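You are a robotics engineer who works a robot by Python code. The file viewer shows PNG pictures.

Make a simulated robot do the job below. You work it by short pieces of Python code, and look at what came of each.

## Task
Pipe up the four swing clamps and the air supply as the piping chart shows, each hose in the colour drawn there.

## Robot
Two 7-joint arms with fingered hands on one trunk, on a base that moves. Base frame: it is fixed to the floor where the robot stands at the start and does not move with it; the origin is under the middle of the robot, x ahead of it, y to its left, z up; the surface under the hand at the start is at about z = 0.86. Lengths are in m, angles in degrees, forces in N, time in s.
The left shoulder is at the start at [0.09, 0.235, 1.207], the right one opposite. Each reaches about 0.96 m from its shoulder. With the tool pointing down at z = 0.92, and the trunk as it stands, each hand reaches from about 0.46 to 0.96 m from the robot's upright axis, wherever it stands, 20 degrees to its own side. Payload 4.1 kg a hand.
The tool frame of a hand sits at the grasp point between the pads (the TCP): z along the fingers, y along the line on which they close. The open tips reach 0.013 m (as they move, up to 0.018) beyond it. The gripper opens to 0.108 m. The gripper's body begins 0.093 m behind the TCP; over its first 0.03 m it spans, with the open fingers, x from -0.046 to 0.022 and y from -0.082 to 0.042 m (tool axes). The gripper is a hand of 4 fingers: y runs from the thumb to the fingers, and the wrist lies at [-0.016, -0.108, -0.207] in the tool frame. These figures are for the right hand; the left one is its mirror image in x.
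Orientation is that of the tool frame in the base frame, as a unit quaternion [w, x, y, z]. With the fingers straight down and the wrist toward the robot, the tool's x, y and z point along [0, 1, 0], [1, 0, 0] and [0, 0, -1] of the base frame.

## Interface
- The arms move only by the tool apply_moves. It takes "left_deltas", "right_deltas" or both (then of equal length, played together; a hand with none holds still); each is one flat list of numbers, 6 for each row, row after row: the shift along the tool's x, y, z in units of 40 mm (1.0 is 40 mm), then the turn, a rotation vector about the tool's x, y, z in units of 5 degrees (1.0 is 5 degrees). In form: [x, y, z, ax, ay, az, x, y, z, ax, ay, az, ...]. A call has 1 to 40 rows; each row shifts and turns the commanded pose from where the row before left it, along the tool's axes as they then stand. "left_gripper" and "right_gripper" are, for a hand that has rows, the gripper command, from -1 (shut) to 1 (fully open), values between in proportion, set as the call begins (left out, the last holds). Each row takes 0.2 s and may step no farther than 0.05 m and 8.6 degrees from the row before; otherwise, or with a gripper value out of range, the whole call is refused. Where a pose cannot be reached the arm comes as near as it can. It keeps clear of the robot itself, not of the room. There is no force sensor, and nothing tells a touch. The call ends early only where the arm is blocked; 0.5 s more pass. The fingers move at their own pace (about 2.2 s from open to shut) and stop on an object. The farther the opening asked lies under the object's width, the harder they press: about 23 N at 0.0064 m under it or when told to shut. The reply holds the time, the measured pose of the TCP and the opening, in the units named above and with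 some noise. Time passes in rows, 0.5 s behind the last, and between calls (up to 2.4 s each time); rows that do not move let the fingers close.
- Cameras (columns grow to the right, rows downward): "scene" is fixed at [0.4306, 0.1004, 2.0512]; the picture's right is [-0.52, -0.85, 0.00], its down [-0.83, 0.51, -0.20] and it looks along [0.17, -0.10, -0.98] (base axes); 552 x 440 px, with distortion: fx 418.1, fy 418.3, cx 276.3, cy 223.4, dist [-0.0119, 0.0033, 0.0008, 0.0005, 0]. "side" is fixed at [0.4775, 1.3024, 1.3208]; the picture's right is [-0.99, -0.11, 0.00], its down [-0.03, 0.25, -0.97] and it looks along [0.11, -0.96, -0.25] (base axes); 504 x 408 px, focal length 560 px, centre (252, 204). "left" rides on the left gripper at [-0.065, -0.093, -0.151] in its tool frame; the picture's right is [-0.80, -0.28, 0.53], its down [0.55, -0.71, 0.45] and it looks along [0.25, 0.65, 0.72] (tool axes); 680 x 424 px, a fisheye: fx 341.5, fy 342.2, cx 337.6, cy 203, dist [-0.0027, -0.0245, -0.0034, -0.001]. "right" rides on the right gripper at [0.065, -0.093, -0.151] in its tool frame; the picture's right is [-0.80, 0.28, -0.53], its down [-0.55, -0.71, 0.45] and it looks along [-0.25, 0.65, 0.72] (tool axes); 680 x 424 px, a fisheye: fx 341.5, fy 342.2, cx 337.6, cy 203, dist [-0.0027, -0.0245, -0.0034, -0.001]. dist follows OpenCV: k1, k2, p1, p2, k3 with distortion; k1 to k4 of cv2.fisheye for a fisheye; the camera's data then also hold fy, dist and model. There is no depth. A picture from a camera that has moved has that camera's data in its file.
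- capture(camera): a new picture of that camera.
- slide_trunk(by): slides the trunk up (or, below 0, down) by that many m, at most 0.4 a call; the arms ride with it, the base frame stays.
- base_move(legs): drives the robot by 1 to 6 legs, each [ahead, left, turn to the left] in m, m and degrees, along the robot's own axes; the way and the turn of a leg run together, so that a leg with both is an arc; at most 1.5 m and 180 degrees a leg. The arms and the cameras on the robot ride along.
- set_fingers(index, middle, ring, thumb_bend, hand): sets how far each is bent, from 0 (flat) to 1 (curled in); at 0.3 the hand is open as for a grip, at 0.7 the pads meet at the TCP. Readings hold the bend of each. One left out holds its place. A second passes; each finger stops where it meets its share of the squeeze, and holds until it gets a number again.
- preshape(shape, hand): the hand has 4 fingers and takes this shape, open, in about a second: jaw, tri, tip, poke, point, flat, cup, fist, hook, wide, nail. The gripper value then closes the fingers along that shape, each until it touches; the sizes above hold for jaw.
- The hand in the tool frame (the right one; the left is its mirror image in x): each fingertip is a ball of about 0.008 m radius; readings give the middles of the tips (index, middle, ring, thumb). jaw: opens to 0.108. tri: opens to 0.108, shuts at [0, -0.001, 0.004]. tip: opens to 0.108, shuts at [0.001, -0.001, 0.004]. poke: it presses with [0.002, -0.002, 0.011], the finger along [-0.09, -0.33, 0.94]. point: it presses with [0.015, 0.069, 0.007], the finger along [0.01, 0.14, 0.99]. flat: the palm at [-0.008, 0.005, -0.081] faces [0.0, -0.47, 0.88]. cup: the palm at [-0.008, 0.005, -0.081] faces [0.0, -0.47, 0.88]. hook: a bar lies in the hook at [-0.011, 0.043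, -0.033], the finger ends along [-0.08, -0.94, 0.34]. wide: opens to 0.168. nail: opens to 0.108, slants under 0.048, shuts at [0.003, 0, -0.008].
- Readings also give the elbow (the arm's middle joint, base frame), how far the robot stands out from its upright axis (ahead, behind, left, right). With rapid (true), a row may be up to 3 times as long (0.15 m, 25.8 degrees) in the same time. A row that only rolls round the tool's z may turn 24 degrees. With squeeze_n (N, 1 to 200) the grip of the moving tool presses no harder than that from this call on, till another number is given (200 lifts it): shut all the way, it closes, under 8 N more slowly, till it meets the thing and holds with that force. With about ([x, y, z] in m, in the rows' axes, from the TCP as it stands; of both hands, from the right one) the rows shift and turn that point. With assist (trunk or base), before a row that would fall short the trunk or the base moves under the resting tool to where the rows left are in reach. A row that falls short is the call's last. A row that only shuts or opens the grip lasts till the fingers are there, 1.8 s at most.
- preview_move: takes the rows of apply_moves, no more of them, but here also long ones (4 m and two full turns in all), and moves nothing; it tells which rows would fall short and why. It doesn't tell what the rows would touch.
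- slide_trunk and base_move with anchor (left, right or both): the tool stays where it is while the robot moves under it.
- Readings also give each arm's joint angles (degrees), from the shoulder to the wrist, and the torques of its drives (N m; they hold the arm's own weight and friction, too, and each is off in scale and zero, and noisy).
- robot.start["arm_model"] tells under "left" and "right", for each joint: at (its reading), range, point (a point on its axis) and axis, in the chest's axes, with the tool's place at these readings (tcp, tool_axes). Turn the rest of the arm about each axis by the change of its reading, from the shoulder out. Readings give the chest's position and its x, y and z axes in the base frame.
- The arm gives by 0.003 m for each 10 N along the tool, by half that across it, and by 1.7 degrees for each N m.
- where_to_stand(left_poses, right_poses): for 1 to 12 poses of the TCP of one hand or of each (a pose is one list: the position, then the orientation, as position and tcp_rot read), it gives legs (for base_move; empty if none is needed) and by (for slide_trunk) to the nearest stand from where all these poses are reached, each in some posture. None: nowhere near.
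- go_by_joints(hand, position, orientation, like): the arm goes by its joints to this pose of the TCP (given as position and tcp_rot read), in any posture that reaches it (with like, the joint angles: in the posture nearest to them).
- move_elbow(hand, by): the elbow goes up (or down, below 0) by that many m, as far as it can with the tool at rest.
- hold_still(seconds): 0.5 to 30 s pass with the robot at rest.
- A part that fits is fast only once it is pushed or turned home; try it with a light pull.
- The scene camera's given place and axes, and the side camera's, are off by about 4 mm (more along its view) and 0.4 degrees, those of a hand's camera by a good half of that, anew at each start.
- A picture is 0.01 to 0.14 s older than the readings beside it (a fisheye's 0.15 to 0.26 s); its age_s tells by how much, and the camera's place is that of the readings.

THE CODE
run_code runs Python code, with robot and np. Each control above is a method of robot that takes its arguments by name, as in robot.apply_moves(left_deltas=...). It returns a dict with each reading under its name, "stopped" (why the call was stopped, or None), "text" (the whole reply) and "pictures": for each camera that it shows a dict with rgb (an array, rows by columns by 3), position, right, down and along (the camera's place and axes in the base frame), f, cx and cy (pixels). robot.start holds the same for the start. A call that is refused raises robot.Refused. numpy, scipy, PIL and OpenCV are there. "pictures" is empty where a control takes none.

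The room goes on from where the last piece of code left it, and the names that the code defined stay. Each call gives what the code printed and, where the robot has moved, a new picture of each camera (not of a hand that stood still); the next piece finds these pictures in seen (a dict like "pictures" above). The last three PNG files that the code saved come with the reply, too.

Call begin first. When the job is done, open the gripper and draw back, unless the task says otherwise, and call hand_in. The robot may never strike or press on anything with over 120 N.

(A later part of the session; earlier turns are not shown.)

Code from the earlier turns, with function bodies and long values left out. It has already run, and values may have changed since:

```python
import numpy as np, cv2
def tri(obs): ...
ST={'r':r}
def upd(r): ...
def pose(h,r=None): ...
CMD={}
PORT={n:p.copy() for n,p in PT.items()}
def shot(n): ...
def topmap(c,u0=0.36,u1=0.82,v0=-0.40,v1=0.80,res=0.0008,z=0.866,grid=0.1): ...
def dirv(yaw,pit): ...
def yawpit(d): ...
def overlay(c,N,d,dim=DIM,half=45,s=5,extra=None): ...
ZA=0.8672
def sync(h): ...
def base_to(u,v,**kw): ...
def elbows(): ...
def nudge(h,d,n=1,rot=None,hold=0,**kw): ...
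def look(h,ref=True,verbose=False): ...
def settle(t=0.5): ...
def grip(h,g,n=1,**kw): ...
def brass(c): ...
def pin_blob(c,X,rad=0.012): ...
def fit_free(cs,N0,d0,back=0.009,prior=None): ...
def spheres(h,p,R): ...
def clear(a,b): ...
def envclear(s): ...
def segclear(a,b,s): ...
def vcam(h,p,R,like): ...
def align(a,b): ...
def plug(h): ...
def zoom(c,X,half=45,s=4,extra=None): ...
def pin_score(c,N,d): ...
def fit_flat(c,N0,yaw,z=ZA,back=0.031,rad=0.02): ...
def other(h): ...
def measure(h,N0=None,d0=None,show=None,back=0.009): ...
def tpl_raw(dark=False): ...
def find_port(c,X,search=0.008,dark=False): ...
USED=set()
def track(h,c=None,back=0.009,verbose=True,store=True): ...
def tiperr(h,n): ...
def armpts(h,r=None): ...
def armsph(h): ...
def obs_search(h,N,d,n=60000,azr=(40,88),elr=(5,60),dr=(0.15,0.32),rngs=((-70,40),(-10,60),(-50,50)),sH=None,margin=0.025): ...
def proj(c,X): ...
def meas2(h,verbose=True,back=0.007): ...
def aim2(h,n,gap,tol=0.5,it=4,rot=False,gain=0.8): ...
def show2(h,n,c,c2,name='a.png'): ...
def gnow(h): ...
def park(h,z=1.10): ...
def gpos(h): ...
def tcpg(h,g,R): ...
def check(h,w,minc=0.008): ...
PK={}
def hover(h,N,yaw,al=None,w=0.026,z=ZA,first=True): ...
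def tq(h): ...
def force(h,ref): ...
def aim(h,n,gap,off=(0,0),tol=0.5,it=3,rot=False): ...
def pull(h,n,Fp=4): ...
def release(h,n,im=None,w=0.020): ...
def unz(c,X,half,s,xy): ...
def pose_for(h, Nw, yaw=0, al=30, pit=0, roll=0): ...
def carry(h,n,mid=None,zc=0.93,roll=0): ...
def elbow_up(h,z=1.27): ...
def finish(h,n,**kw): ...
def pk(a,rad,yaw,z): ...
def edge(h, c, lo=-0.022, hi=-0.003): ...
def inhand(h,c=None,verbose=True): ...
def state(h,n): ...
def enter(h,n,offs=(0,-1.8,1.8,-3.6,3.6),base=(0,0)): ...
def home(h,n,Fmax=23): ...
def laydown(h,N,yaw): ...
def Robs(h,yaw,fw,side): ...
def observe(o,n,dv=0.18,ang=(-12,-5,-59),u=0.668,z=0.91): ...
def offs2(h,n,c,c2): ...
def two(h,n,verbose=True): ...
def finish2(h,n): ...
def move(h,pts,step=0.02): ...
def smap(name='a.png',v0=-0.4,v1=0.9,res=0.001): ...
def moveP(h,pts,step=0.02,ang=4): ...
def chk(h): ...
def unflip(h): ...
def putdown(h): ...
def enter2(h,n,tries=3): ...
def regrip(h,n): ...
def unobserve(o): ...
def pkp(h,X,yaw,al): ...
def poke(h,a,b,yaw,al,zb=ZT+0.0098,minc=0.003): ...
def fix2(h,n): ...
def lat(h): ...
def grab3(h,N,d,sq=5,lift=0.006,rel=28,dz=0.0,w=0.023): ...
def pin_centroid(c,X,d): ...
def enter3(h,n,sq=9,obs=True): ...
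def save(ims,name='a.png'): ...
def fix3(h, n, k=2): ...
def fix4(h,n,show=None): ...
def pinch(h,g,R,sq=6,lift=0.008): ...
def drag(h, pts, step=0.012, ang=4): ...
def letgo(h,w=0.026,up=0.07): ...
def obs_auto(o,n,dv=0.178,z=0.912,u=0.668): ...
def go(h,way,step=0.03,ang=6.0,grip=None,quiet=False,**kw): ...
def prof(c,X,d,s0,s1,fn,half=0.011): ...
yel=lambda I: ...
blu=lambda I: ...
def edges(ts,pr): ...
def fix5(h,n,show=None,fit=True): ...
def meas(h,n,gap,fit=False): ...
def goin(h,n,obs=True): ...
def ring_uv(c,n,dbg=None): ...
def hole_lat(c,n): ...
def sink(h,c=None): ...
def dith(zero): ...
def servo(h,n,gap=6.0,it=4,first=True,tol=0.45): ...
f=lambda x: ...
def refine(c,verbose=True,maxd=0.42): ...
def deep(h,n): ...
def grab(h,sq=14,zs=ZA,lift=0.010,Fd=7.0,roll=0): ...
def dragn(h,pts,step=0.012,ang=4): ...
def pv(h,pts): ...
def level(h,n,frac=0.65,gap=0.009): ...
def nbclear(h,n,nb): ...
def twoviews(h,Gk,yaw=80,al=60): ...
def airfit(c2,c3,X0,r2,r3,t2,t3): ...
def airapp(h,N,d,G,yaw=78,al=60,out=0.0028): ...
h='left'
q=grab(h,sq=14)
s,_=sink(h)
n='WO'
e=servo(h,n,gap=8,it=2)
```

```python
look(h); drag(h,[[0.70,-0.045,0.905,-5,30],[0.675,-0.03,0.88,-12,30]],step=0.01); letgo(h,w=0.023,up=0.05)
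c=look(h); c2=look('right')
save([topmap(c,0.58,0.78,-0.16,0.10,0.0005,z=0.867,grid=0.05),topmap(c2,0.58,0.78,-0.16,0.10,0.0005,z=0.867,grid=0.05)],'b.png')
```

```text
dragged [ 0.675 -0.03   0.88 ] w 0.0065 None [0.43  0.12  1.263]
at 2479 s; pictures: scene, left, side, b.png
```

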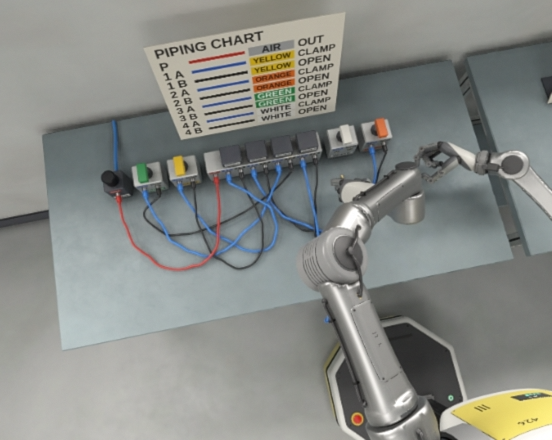

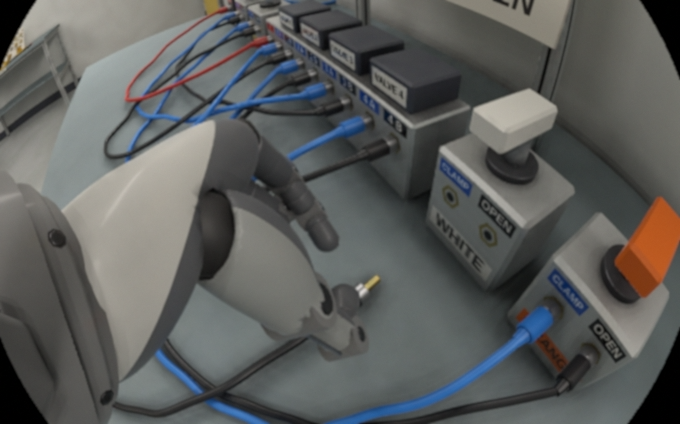

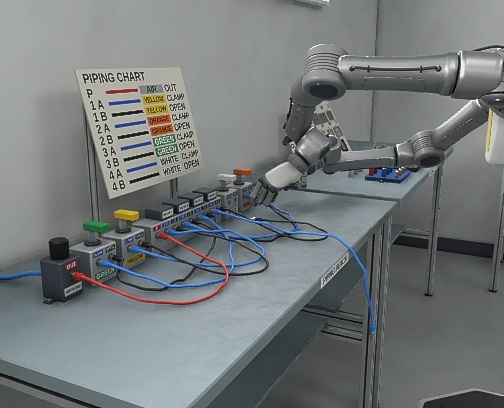

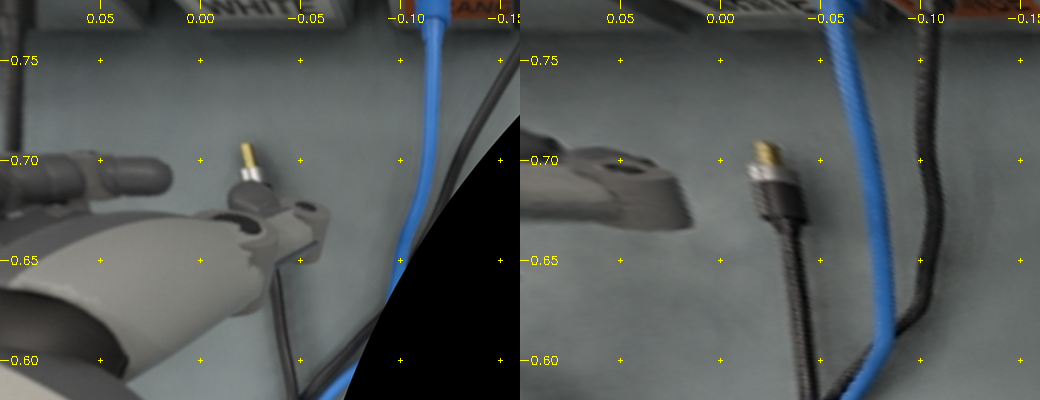

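```python
unobserve('right'); hover(h,[0.695,-0.025],10,al=30,w=0.021)
```

```text
parked right [ 0.523 -0.484  1.099] [ 0.21  -0.766  1.296] [57.1, 83.1, -44.3, 117.7, -111.4, 71.7, -128.1]
far fit [ 0.6945 -0.0262  0.8672] 13.9 0.6
near fit [ 0.6944 -0.0265  0.8672] 13.4 0.66 elbow [0.432 0.071 1.234] [83.8, 22.3, -102.2, 60.2, -116.0, 90.2, -4.5]
at 2487 s; pictures: scene, right, left, side, a.png
```

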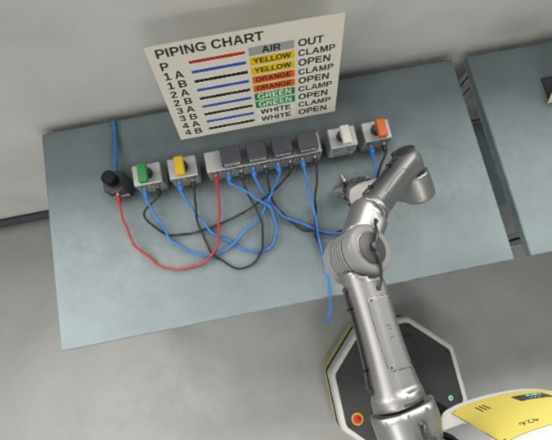

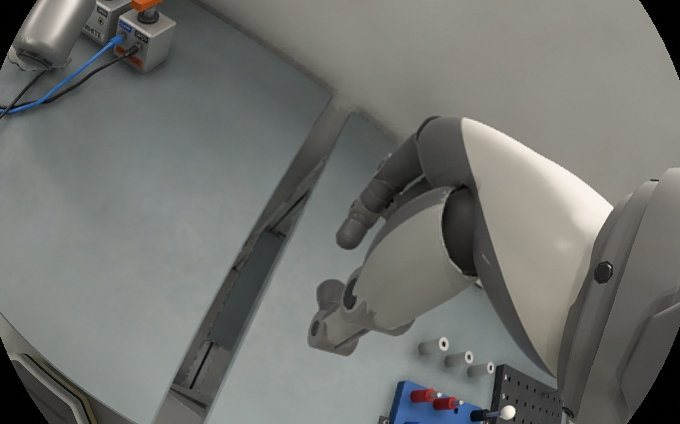

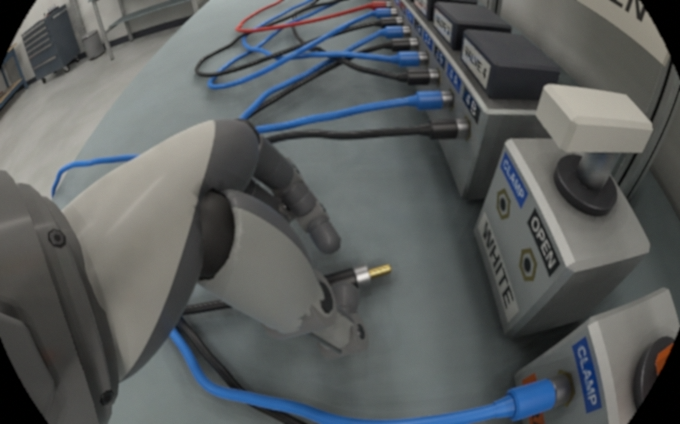

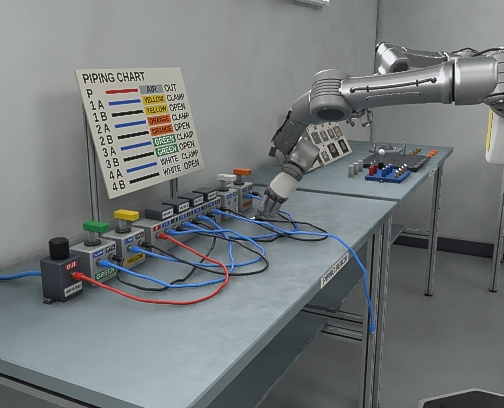

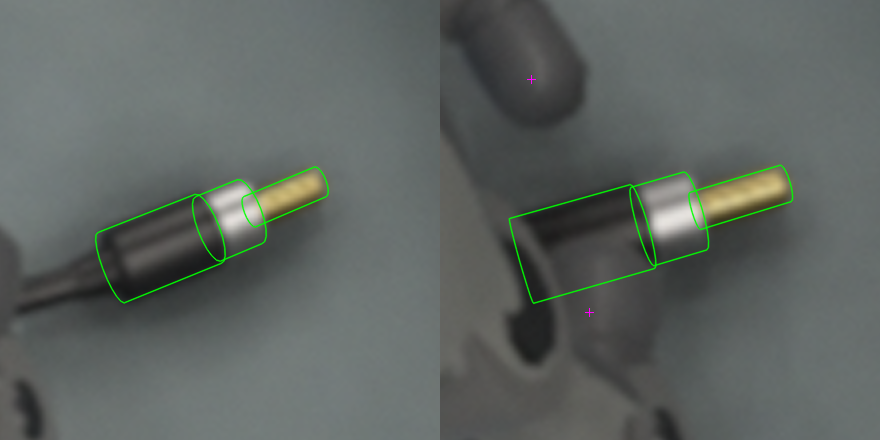

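```python
q=grab(h,sq=14); s,_=sink(h)
if q>0.45 and s>-6:
    look(h); t=PORT[n]; w=[pose_for(h,[0.705,-0.035,0.895],8,30,roll=8),pose_for(h,t+[-0.045,0,0.002],0,30,roll=22),pose_for(h,t+[-0.026,0,0],0,30,roll=25)]
    if check(h,w):
        go(h,w,step=0.012,ang=4,quiet=True); settle(); c=look(h,verbose=True); inhand(h,c); sink(h); print(tiperr(h,n).round(1),elbows()[h])
        aim(h,n,0.011,rot=False,it=1); obs_auto(other(h),n,z=0.925,u=0.66,dv=0.17); fix2(h,n); e=servo(h,n,gap=8,it=2); print(e,np.round(yawpit(plug(h)[1]),1))
```

```text
down [-0.   1.4  2.2] F [-0.7  1.6 -8.4]
shut w 0.0119 [-0.1  1.5  1.2]
inhand ahead,y,up mm [18.7 -0.8 -0.1] yaw,pit [-0.8 -0.1] iou 0.71 w 0.0104 edge [-7.4  0.7]
  sink -1.4 mm, w 0.0104, tips [[-2.7, 11.9, -8.2], [-0.8, -14.5, -9.7]] iou 0.7
  sink -1.3 mm, w 0.0104, tips [[-2.7, 11.9, -8.2], [-0.8, -14.5, -9.7]] iou 0.7
left ['WC', 'WO'] shift mm [-0.  -0.3  0.1] deg [-0.    0.01  0.04] res 0.14
inhand ahead,y,up mm [18.9 -1.1 -0.2] yaw,pit [1.9 0.1] iou 0.77 w 0.0104 edge [-8.   0.7]
  sink -3.3 mm, w 0.0104, tips [[-2.7, 11.9, -8.2], [-1.3, -13.1, -9.6]] iou 0.77
[-11.9   3.2   0.9] [0.421 0.154 1.257]
  aim 1 [-10.1  -0.2   0. ] [ 2.4 -1.1]
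observer (-12, -5, -59) 0.127 [ 0.303 -0.578  1.033] [39.9, 32.6, -38.2, 64.8, -76.5, 41.9, -171.5]
inhand ahead,y,up mm [18.8 -1.1 -0.2] yaw,pit [2.4 0.2] iou 0.79 w 0.0103 edge [-7.8  0.7]
 fix2 along ray mm 0.6 two [-0.1 -0.6] q 0.79 0.43
 fix2 along ray mm 0.0 two [-0.1 -0.6] q 0.79 0.43
 fix5 tip [-10.3   0.1  -0.7] dir [ 2.9 -1.9] prof [-0.  -0.7] 6.7/0.53 7.0/0.37 w 0.0103
   hole [(0.06, 0.25), (0.01, 0.66)] e [-2.3  0.1 -0.7] lat [ 0.   -0.61]
  sink -2.7 mm, w 0.0103, tips [[-2.7, 11.9, -8.2], [-0.9, -13.2, -9.2]] iou 0.8
 fix5 tip [-7.8  0.8 -0.2] dir [ 2.9 -2. ] prof [0.1 0.7] 6.6/0.53 6.9/0.38 w 0.0105
   hole [(0.49, 0.27), (0.16, 0.72)] e [ 0.2  1.3 -0.7] lat [-1.24  0.03]
  sink -2.4 mm, w 0.0105, tips [[-2.7, 11.9, -8.2], [-0.9, -13.2, -9.2]] iou 0.79
1.3079900924000862 [ 2.9 -2. ]
at 2502 s; pictures: scene, right, left, side, b.png, e.png
```

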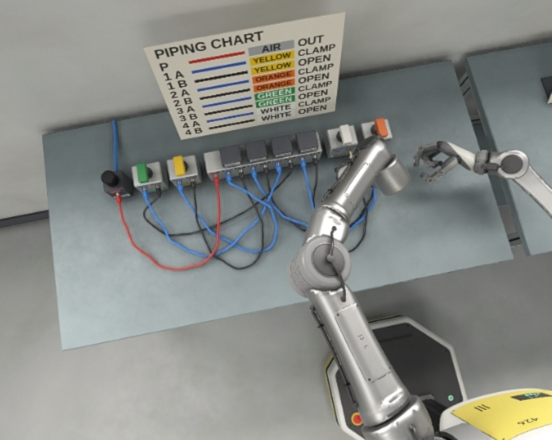

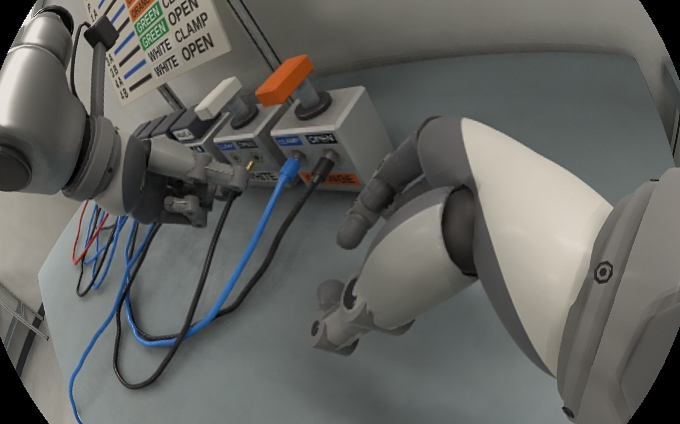

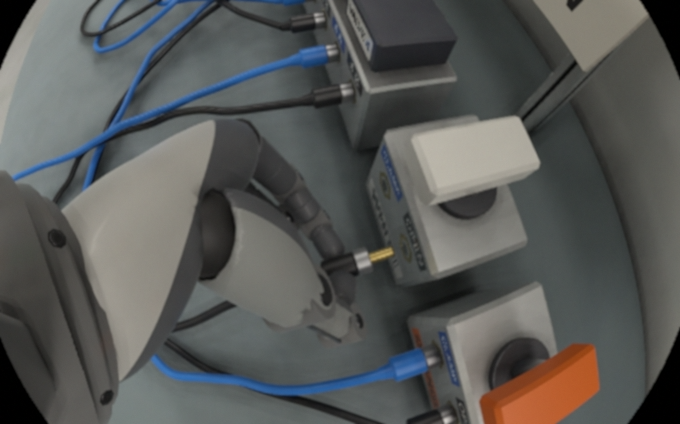

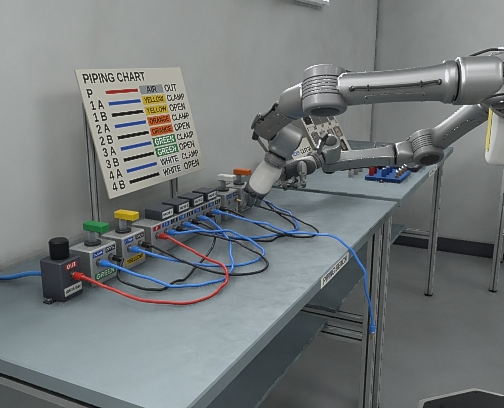

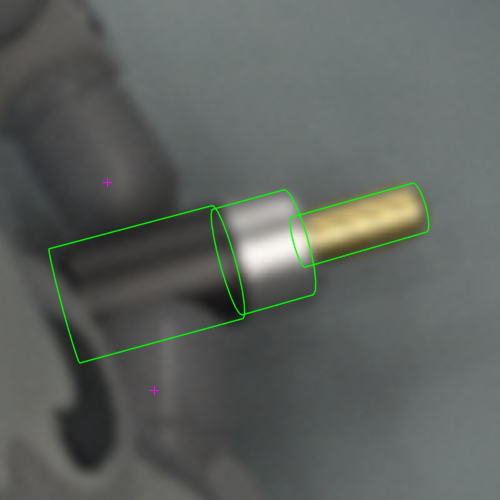

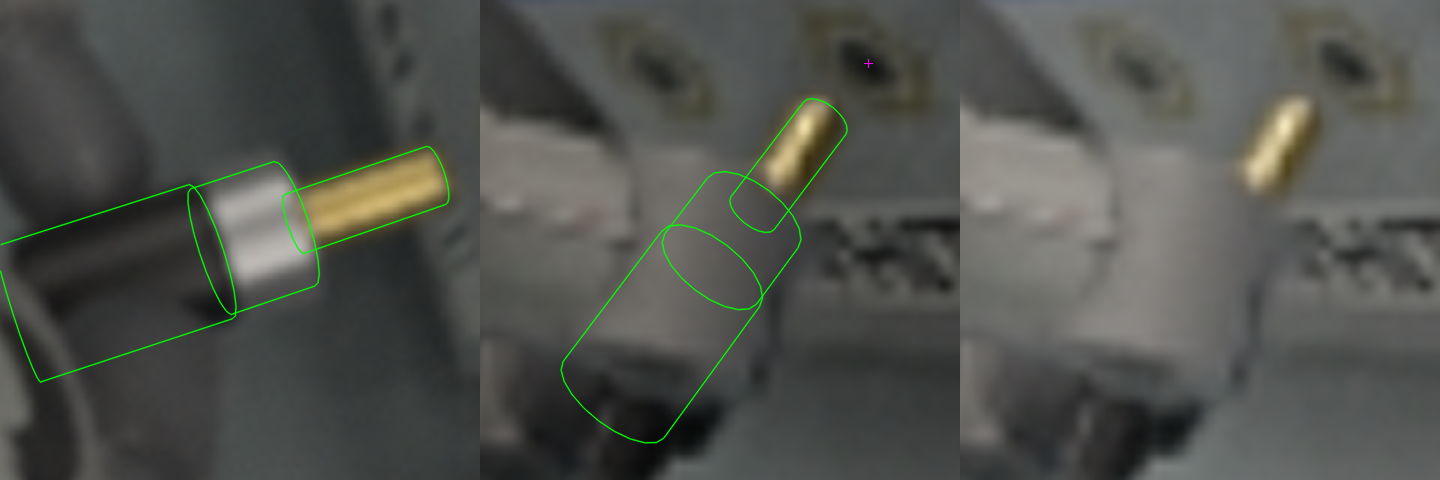

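```python
level(h,n,0.6); e=servo(h,n,gap=6.5,it=4); print(e)
if e<0.9:
    ok=goin(h,n); print(ok)
```

```text
level [-9.4  0.2  0. ] [ 1.3 -0.6]
 fix5 tip [-9.2  0.5 -0.1] dir [1.5 1.2] prof [-0.  -0.6] 6.6/0.54 7.1/0.37 w 0.0102
   hole [(0.08, 0.32), (-0.04, 0.69)] e [-2.7  0.5 -0.1] lat [-0.53  0.15]
  sink -2.6 mm, w 0.0102, tips [[-2.7, 11.9, -8.2], [-0.9, -13.2, -9.2]] iou 0.77
 fix5 tip [-7.  -0.1  0.9] dir [1.5 1.1] prof [0.1 0.1] 6.5/0.54 7.1/0.37 w 0.0106
   hole [(0.29, 0.38), (0.05, 0.69)] e [-0.5  0.2  0.6] lat [-0.29  0.67]
  sink -3.3 mm, w 0.0106, tips [[-2.7, 11.9, -8.2], [-1.1, -12.3, -9.0]] iou 0.78
 fix5 tip [-7.9 -1.6  0.7] dir [1.5 1.1] prof [-0.4  0.1] 6.6/0.53 7.3/0.35 w 0.009
   hole [(-0.19, 0.29), (0.08, 0.71)] e [-1.4 -1.8  0.7] lat [ 1.73 -0.23]
  sink -2.1 mm, w 0.0090, tips [[-2.8, 10.9, -6.7], [-1.1, -12.3, -9.0]] iou 0.75
 fix5 tip [-6.2  1.1 -0.2] dir [1.6 1.1] prof [0.  0.1] 6.5/0.53 7.2/0.37 w 0.009
   hole [(-0.18, 0.36), (0.16, 0.7)] e [ 0.3  0.9 -0.3] lat [-0.88  0.19]
  sink -2.2 mm, w 0.0090, tips [[-1.8, 11.2, -6.6], [-1.1, -12.3, -9.0]] iou 0.75
0.9105331433134057
at 2508 s; pictures: scene, side, e.png
```

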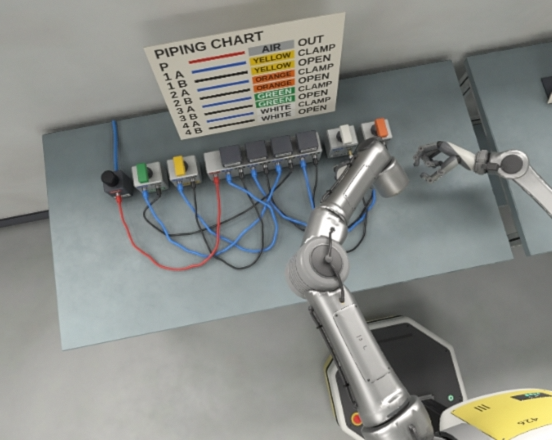

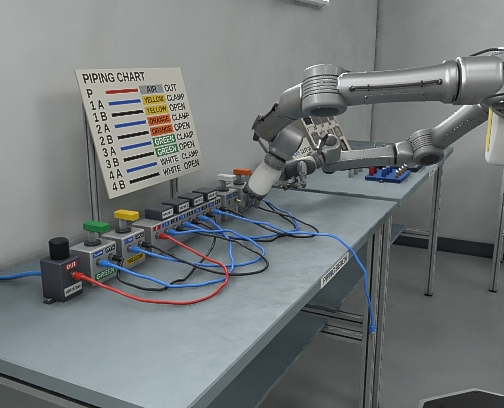

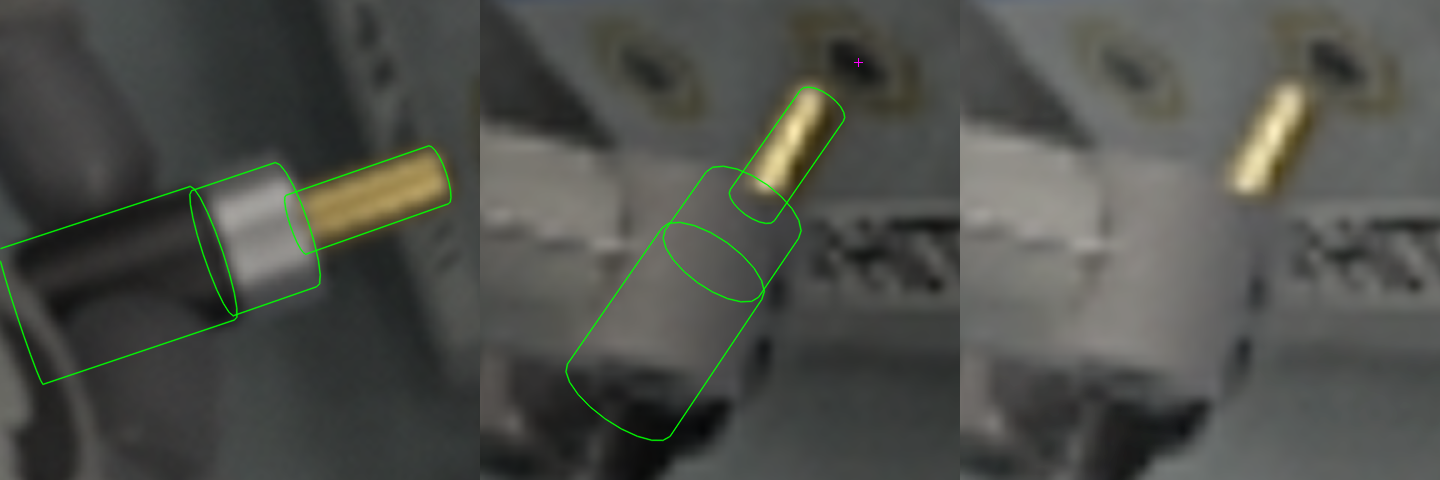

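```python
nudge(h,[0,-0.0005,0],n=3); settle(); e=servo(h,n,gap=6.5,it=3,first=False); print(e)
if e<0.9:
    ok=goin(h,n); print(ok)
```

```text
fix5 tip [-6.7 -0.1 -0.3] dir [1.5 1.1] prof [0.2 0.2] 6.5/0.53 7.2/0.37 w 0.0091
   hole [(0.07, 0.3), (0.14, 0.71)] e [-0.2  0.  -0.5] lat [ 0.03 -0.43]
  sink -2.6 mm, w 0.0091, tips [[-2.7, 10.6, -8.6], [-1.1, -12.3, -9.0]] iou 0.77
0.49535048031955586
  in [ 1.8 -0.5  0.6] F [1.  0.  0.4] slip 0.2 depth 1.6 w 0.0093
  in [2.2 0.5 1.3] F [ 1.6 -0.3  0.2] slip 0.2 depth 2.0 w 0.0093
  in [ 3.8  0.2 -0.7] F [ 4.3 -0.6 -0.2] slip 0.6 depth 3.2 w 0.0091
True
at 2514 s; pictures: scene, left, side, e.png, c.png
```

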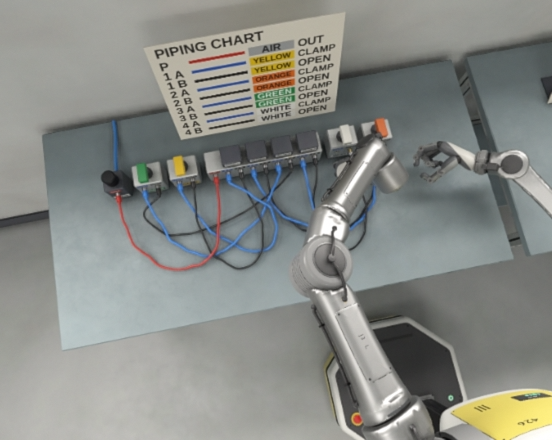

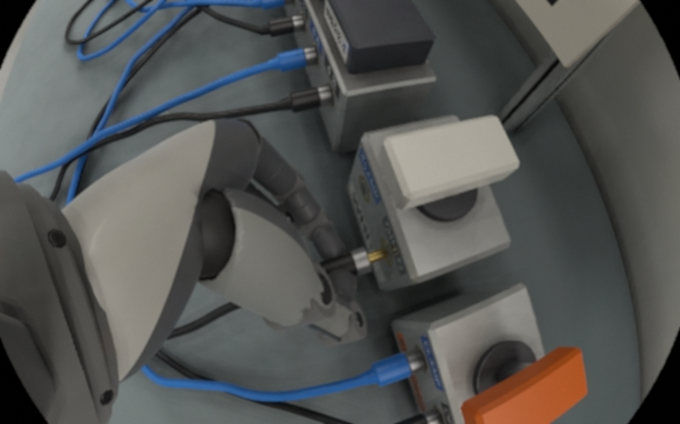

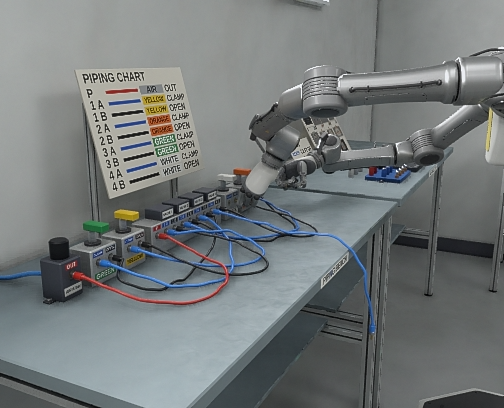

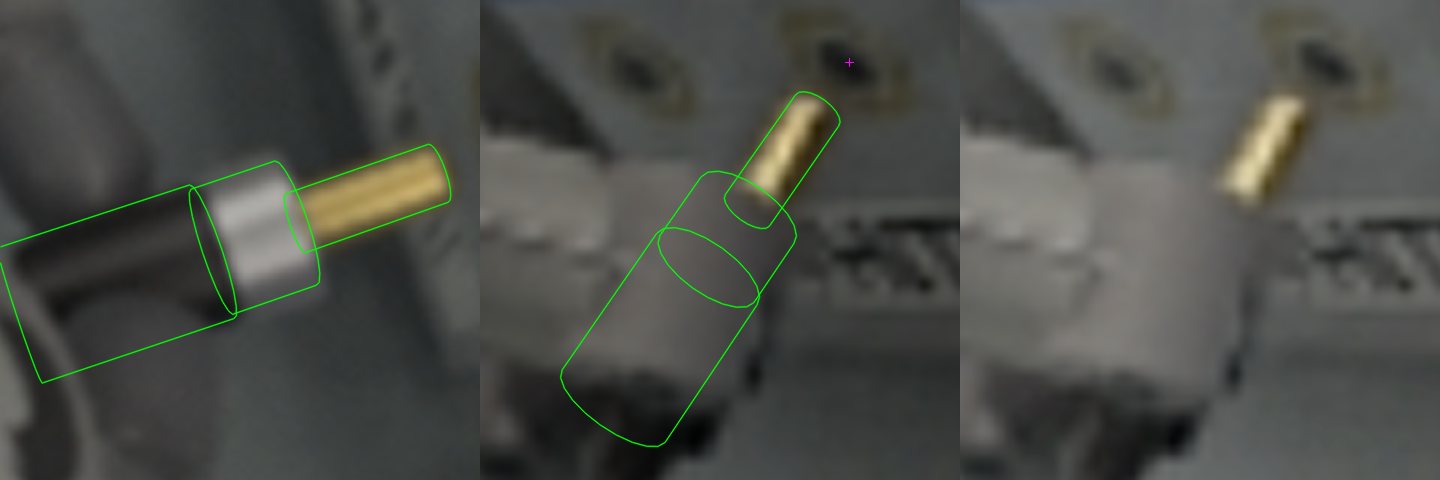

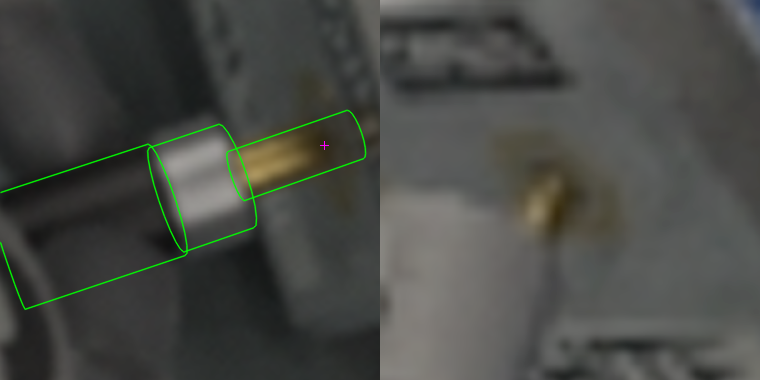

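```python
ok=deep(h,n); print(ok,USED)
```

```text
in [ 4.7 -0.1  0.7] F [ 7.1 -0.6  0.2] slip 1.0 depth 3.7 w 0.0097
  in [ 5.6  0.3 -1. ] F [ 9.7 -0.2  0.3] slip 1.4 depth 4.2 w 0.0097
  in [ 6.1  0.1 -0. ] F [11.  -0.8 -0.5] slip 1.8 depth 4.3 w 0.0104
shallow
False {'4B', 'P', 'YO', '2A', 'OC', '3A', 'GC', 'GO', '1B', '4A', 'AIR', '2B', '1A', 'OO', '3B', 'YC'}
at 2519 s; pictures: scene, side, e.png
```

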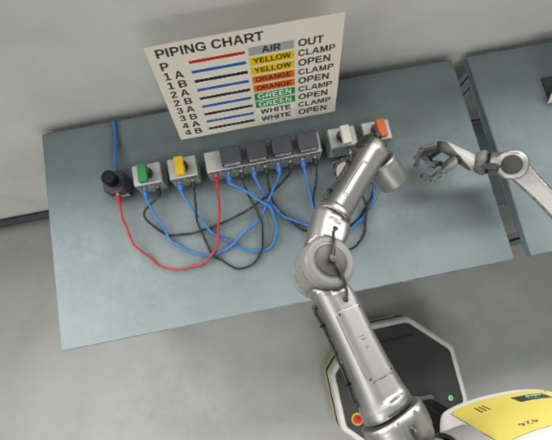

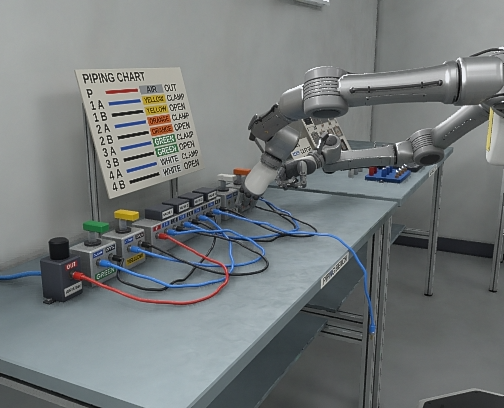

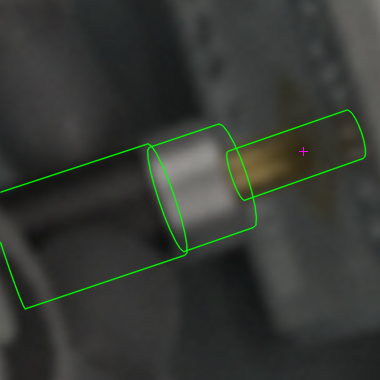

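```python
nudge(h,[-0.002,0,0]); settle(); c,F,e,sl,dep,g=state(h,n); print(e.round(1),F.round(1),round(sl,1),round(dep,1)); c2=look('right')
d0=dirv(0,0); N0=PORT[n]+[dep/1000,0,0]-d0*0.014
save([overlay(c,N0,d0,half=50,s=5),overlay(c2,N0,d0,half=36,s=7),zoom(c2,N0-d0*0.005,36,7)])
```

```text
[ 6.  -0.3  0.3] [ 7.5 -1.4 -0.3] 1.4 4.6
at 2520 s; pictures: scene, side, a.png
```

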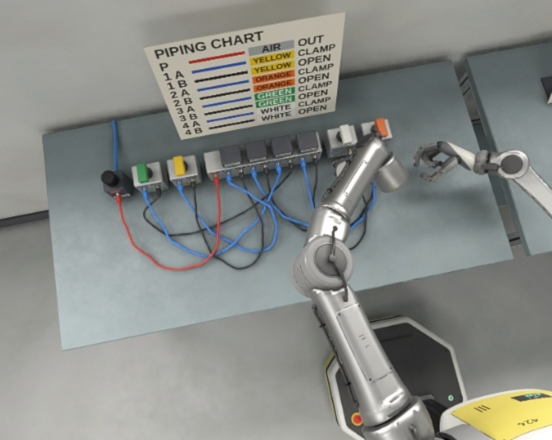

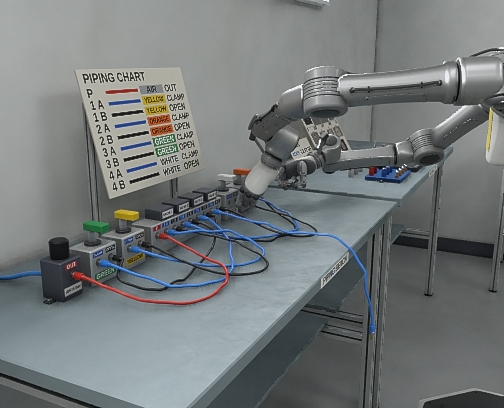

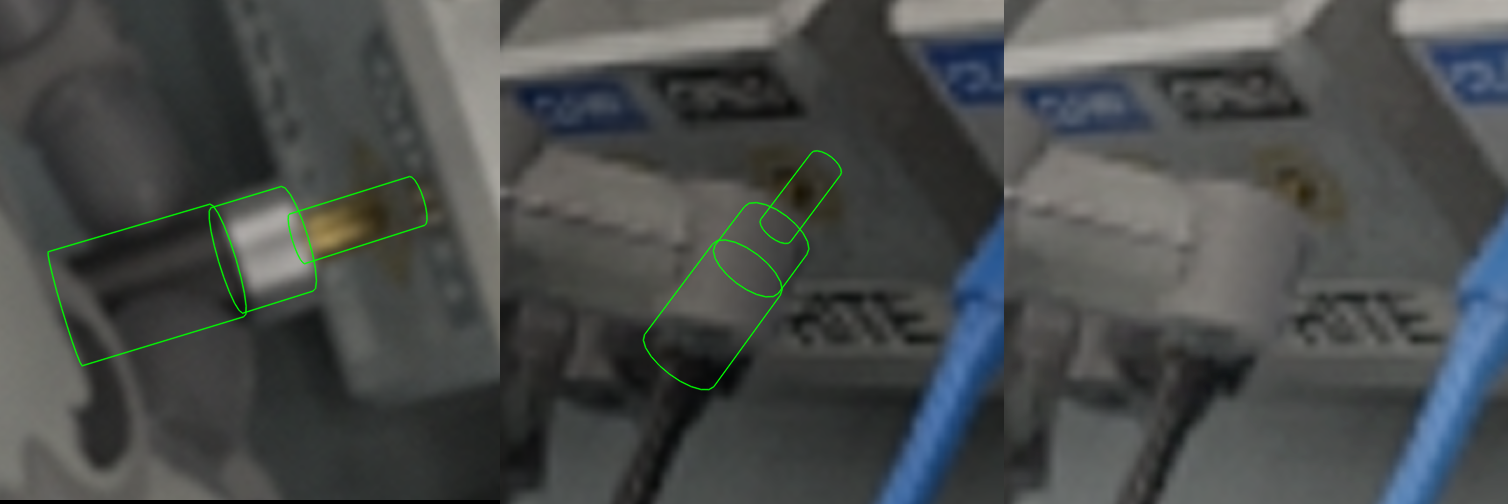

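```python
nudge(h,[0,0,0.002]); settle(); c,F,e,sl,dep,g=state(h,n); print(e.round(1),F.round(1),round(sl,1),round(dep,1))
for k in range(3):
    nudge(h,[0.0016,0,0],n=2); settle(); c,F,e,sl,dep,g=state(h,n); print(e.round(1),F.round(1),round(sl,1),round(dep,1),ST['r'][h+'_grip_width'])
    if F[0]>10.5 or sl>3.2 or dep>6.5: break
c2=look('right'); N0=PORT[n]+[dep/1000,0,0]-d0*0.014
save([overlay(c,N0,d0,half=50,s=5),overlay(c2,N0,d0,half=36,s=7)])
```

```text
[6.1 0.1 1.2] [ 7.5 -0.4 -0.3] 1.2 4.9
[7.9 0.  1.4] [ 5.5 -1.6  0.5] 1.0 6.9 0.0092
at 2522 s; pictures: scene, side, a.png
```

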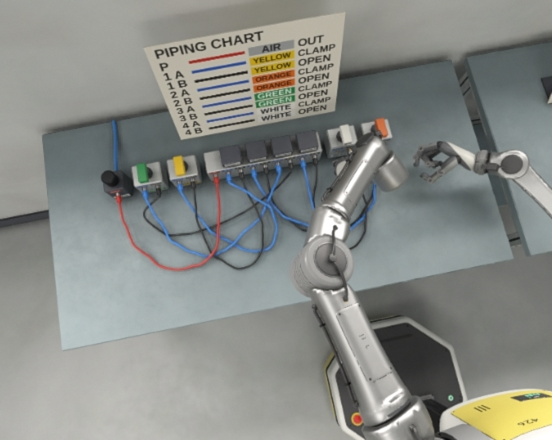

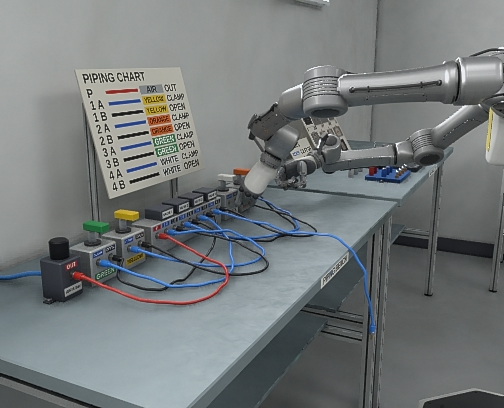

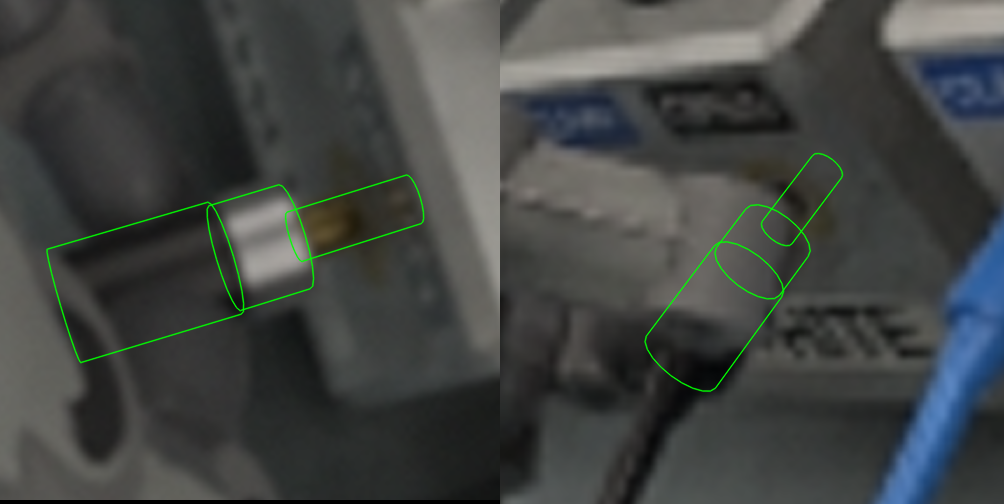

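```python
ok=regrip(h,n) and finish2(h,n); print(ok,USED)
```

```text
half [7.9 0.  1.4] F [ 5.5 -1.6  0.5] slip 1.0 depth 6.9 w 0.0092
regrip g [-17.5  -0.3  -0.4] depth 6.8 F [0.6 0.1 0.1] w 0.0097
 push 0 [ 7.6  0.4 -0.7] F [6.2 0.2 0.6] slip 0.6 depth 7.0 0.71 w 0.0105
 push 1 [9.6 0.2 0.2] F [11.5 -0.2  0.6] slip 1.0 depth 8.6 0.75 w 0.0106
 push 2 [10.4  0.   0.1] F [14.2 -0.2 -0.1] slip 1.2 depth 9.2 0.73 w 0.0106
 push 3 [11.9  0.5  0.6] F [12.1 -0.3  0.3] slip 1.0 depth 10.9 0.74 w 0.0107
 push 4 [13.3 -0.4 -1.1] F [11.9  0.1  0.2] slip 1.0 depth 12.3 0.68 w 0.0107
 push 5 [15.3  0.5 -0.5] F [15.2 -0.4  0.7] slip 1.4 depth 13.9 0.74 w 0.011
 push 6 [13.1 -0.4 -0.1] F [19.6 -1.3 -1.2] slip 2.0 depth 11.1 0.69 w 0.0114
 push 7 [16.9  0.6 -0.6] F [22.  -0.8 -0.2] slip 3.0 depth 13.9 0.7 w 0.0109
 pull [14.3 -0.   0.5] F [-5.4 -0.8 -2.4]
DONE WO
True {'4B', 'P', 'YO', '2A', 'OC', '3A', 'GC', 'GO', '1B', '4A', 'AIR', '2B', 'WO', '1A', 'OO', '3B', 'YC'}
at 2553 s; pictures: scene, left, side, c.png, a.png, b.png
```

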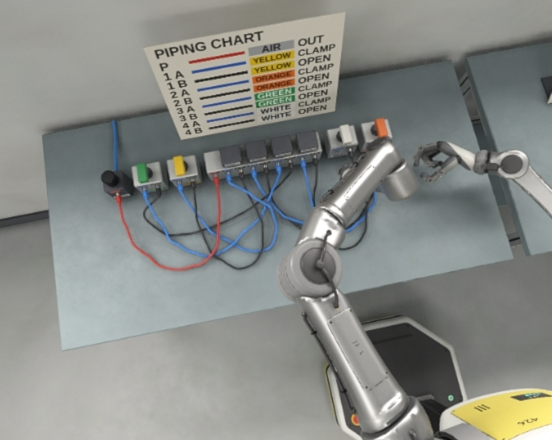

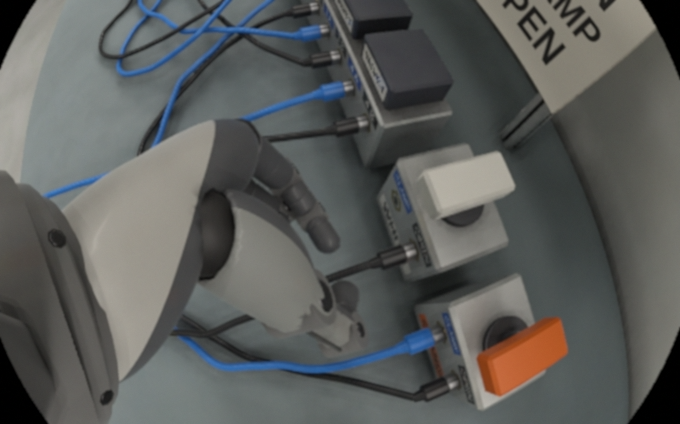

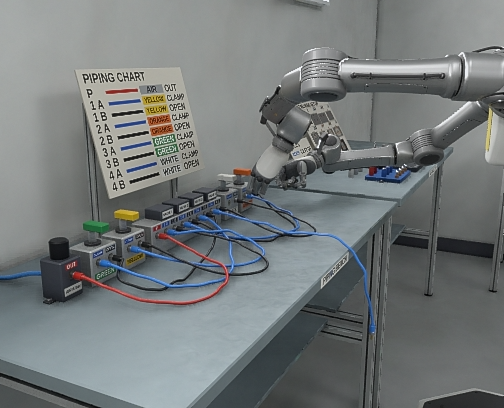

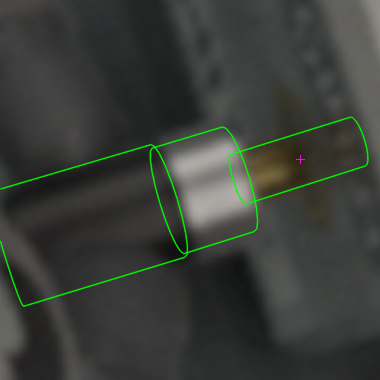

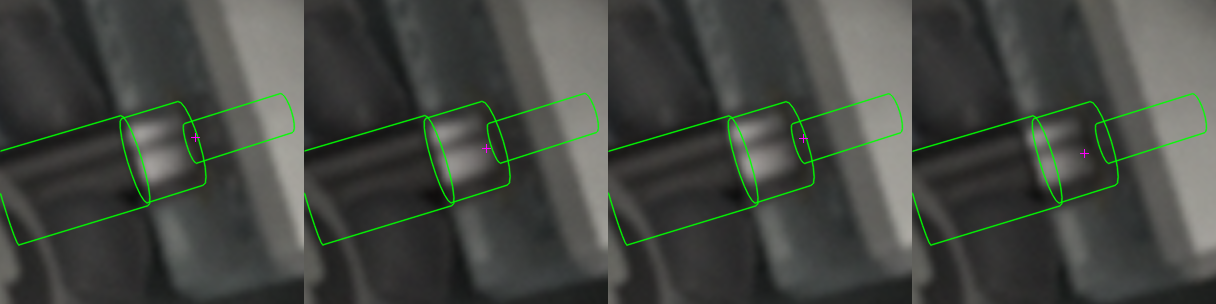

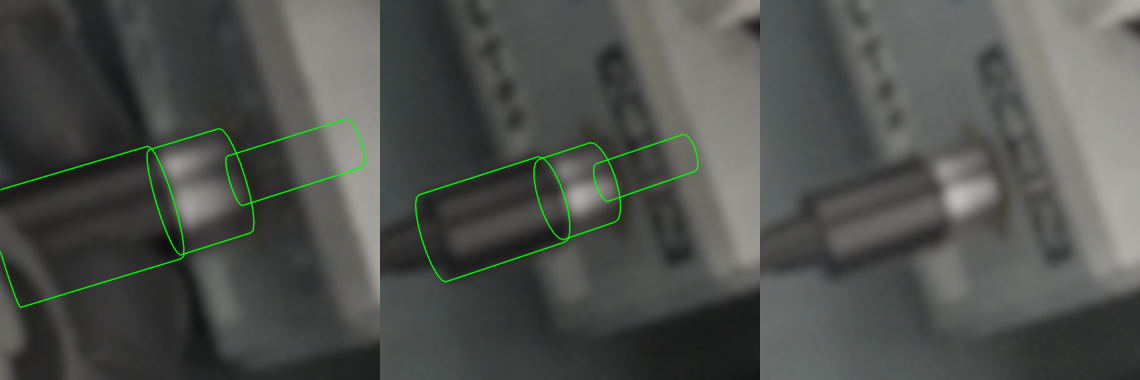

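```python
unobserve('right'); park('left'); unflip('right'); unflip('left'); elbow_up('right'); elbow_up('left')
base_to(-0.28,0.02)
look('left',False); p,R=CMD['left']; go('left',[(p+[-0.03,0.12,0.15],R)],step=0.04,quiet=True)
h='right'; look(h,False); p,R=CMD[h]; go(h,[(np.array([0.24,-0.09,1.05]),R)],step=0.04,quiet=True)
r=upd(robot.slide_trunk(by=-0.20)); settle(); sync('left'); sync('right'); print(r['stopped'],r['chest position'],pose('left')[0],pose('right')[0],ST['r'][h+'_joint angles'])
cs=shot('scene'); cd=shot('side'); G=np.array([0.30,0.09,0.66]); X0=G+[0.02,0,0.08]
save([zoom(cs,X0,half=40,s=7,extra=[G]),zoom(cd,X0,half=56,s=5,extra=[G])])
```

```text
parked right [ 0.52  -0.482  1.099] [ 0.207 -0.766  1.305] [58.0, 83.7, -45.7, 118.3, -111.3, 71.5, -127.1]
parked left [0.517 0.118 1.099] [0.206 0.374 1.425] [105.4, 86.9, -105.5, 118.6, -108.1, 51.3, -117.7]
base [-0.282  0.024  0.3  ]
None [-0.2515, 0.1182, 1.0653] [0.2469 0.4428 1.0492] [ 0.2412 -0.09    0.8493] [67.2, 53.5, -54.4, 126.1, -127.9, 95.1, -100.7]
at 2571 s; pictures: scene, right, left, side, a.png
```

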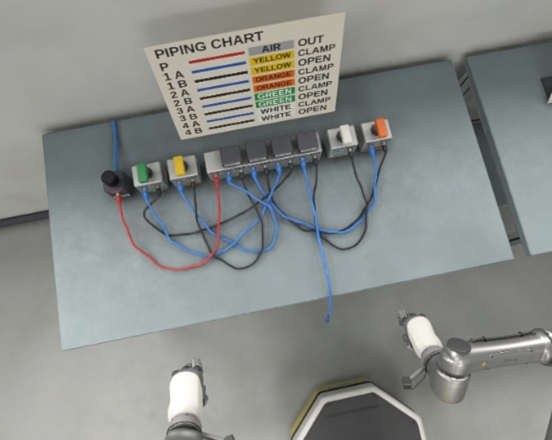

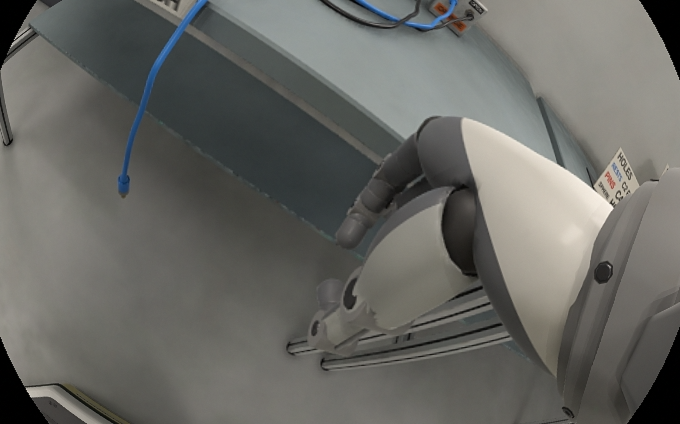

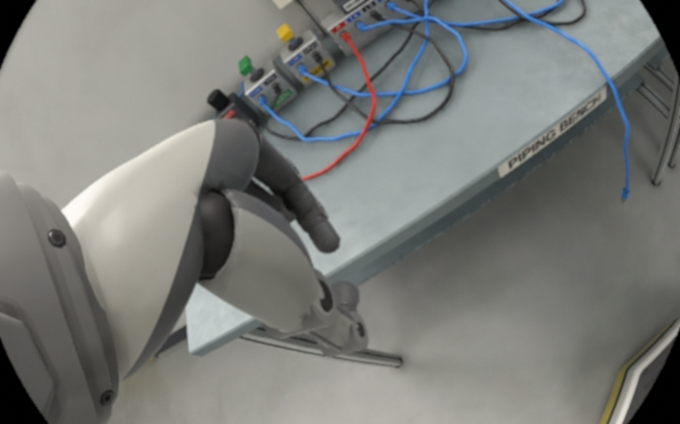

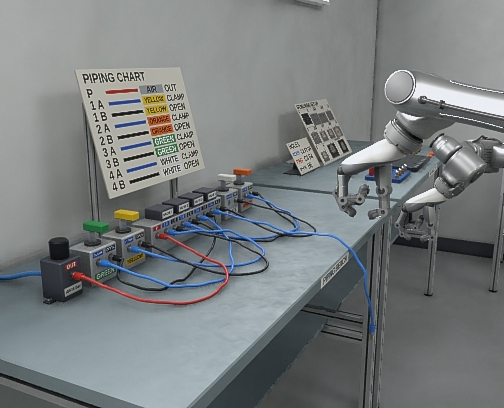

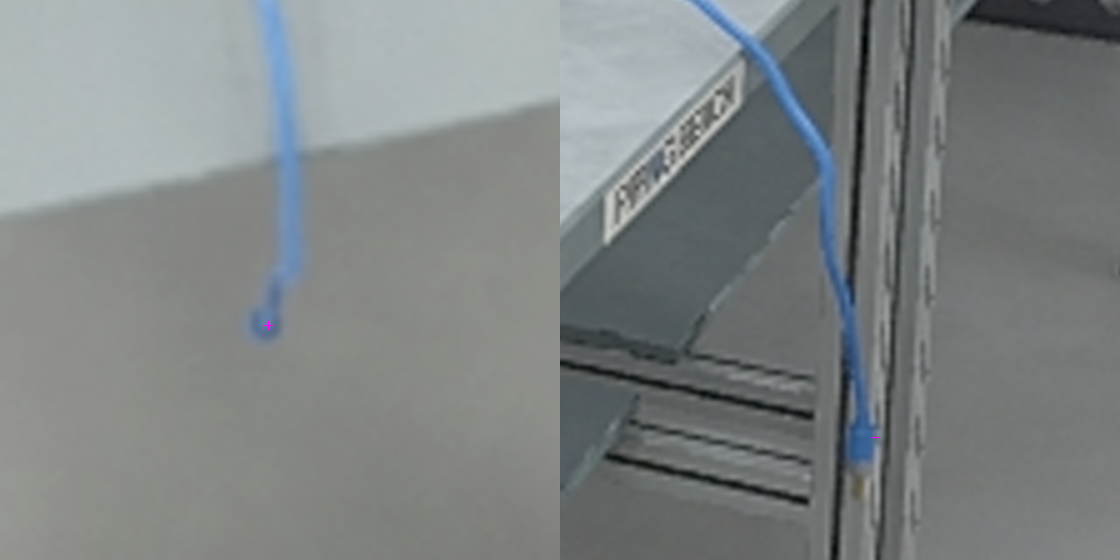

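```python
Gk,e=tri([(cs,unz(cs,X0,40,7,(266,324))),(cd,unz(cd,X0,56,5,(861-560,444)))]); print(Gk,e); Gk=Gk+[-0.004,0,0.003]
c2,c3=twoviews(h,Gk)
X0=Gk+[0,0,-0.008]; save([zoom(c,X0,half=50,s=5,extra=[Gk]) for c in (c2,c3)])
```

```text
[0.3035 0.0913 0.6558] [array([-0.5, -0.8]), array([1.2, 0. ])]
[-6.3, 10.4, -24.9, 110.5, -163.9, 34.5, -118.7]
[27.7, 32.3, -48.3, 81.6, -109.8, 14.1, -139.0] [-0.005 -0.383  0.781]
at 2579 s; pictures: scene, right, side, a.png
```

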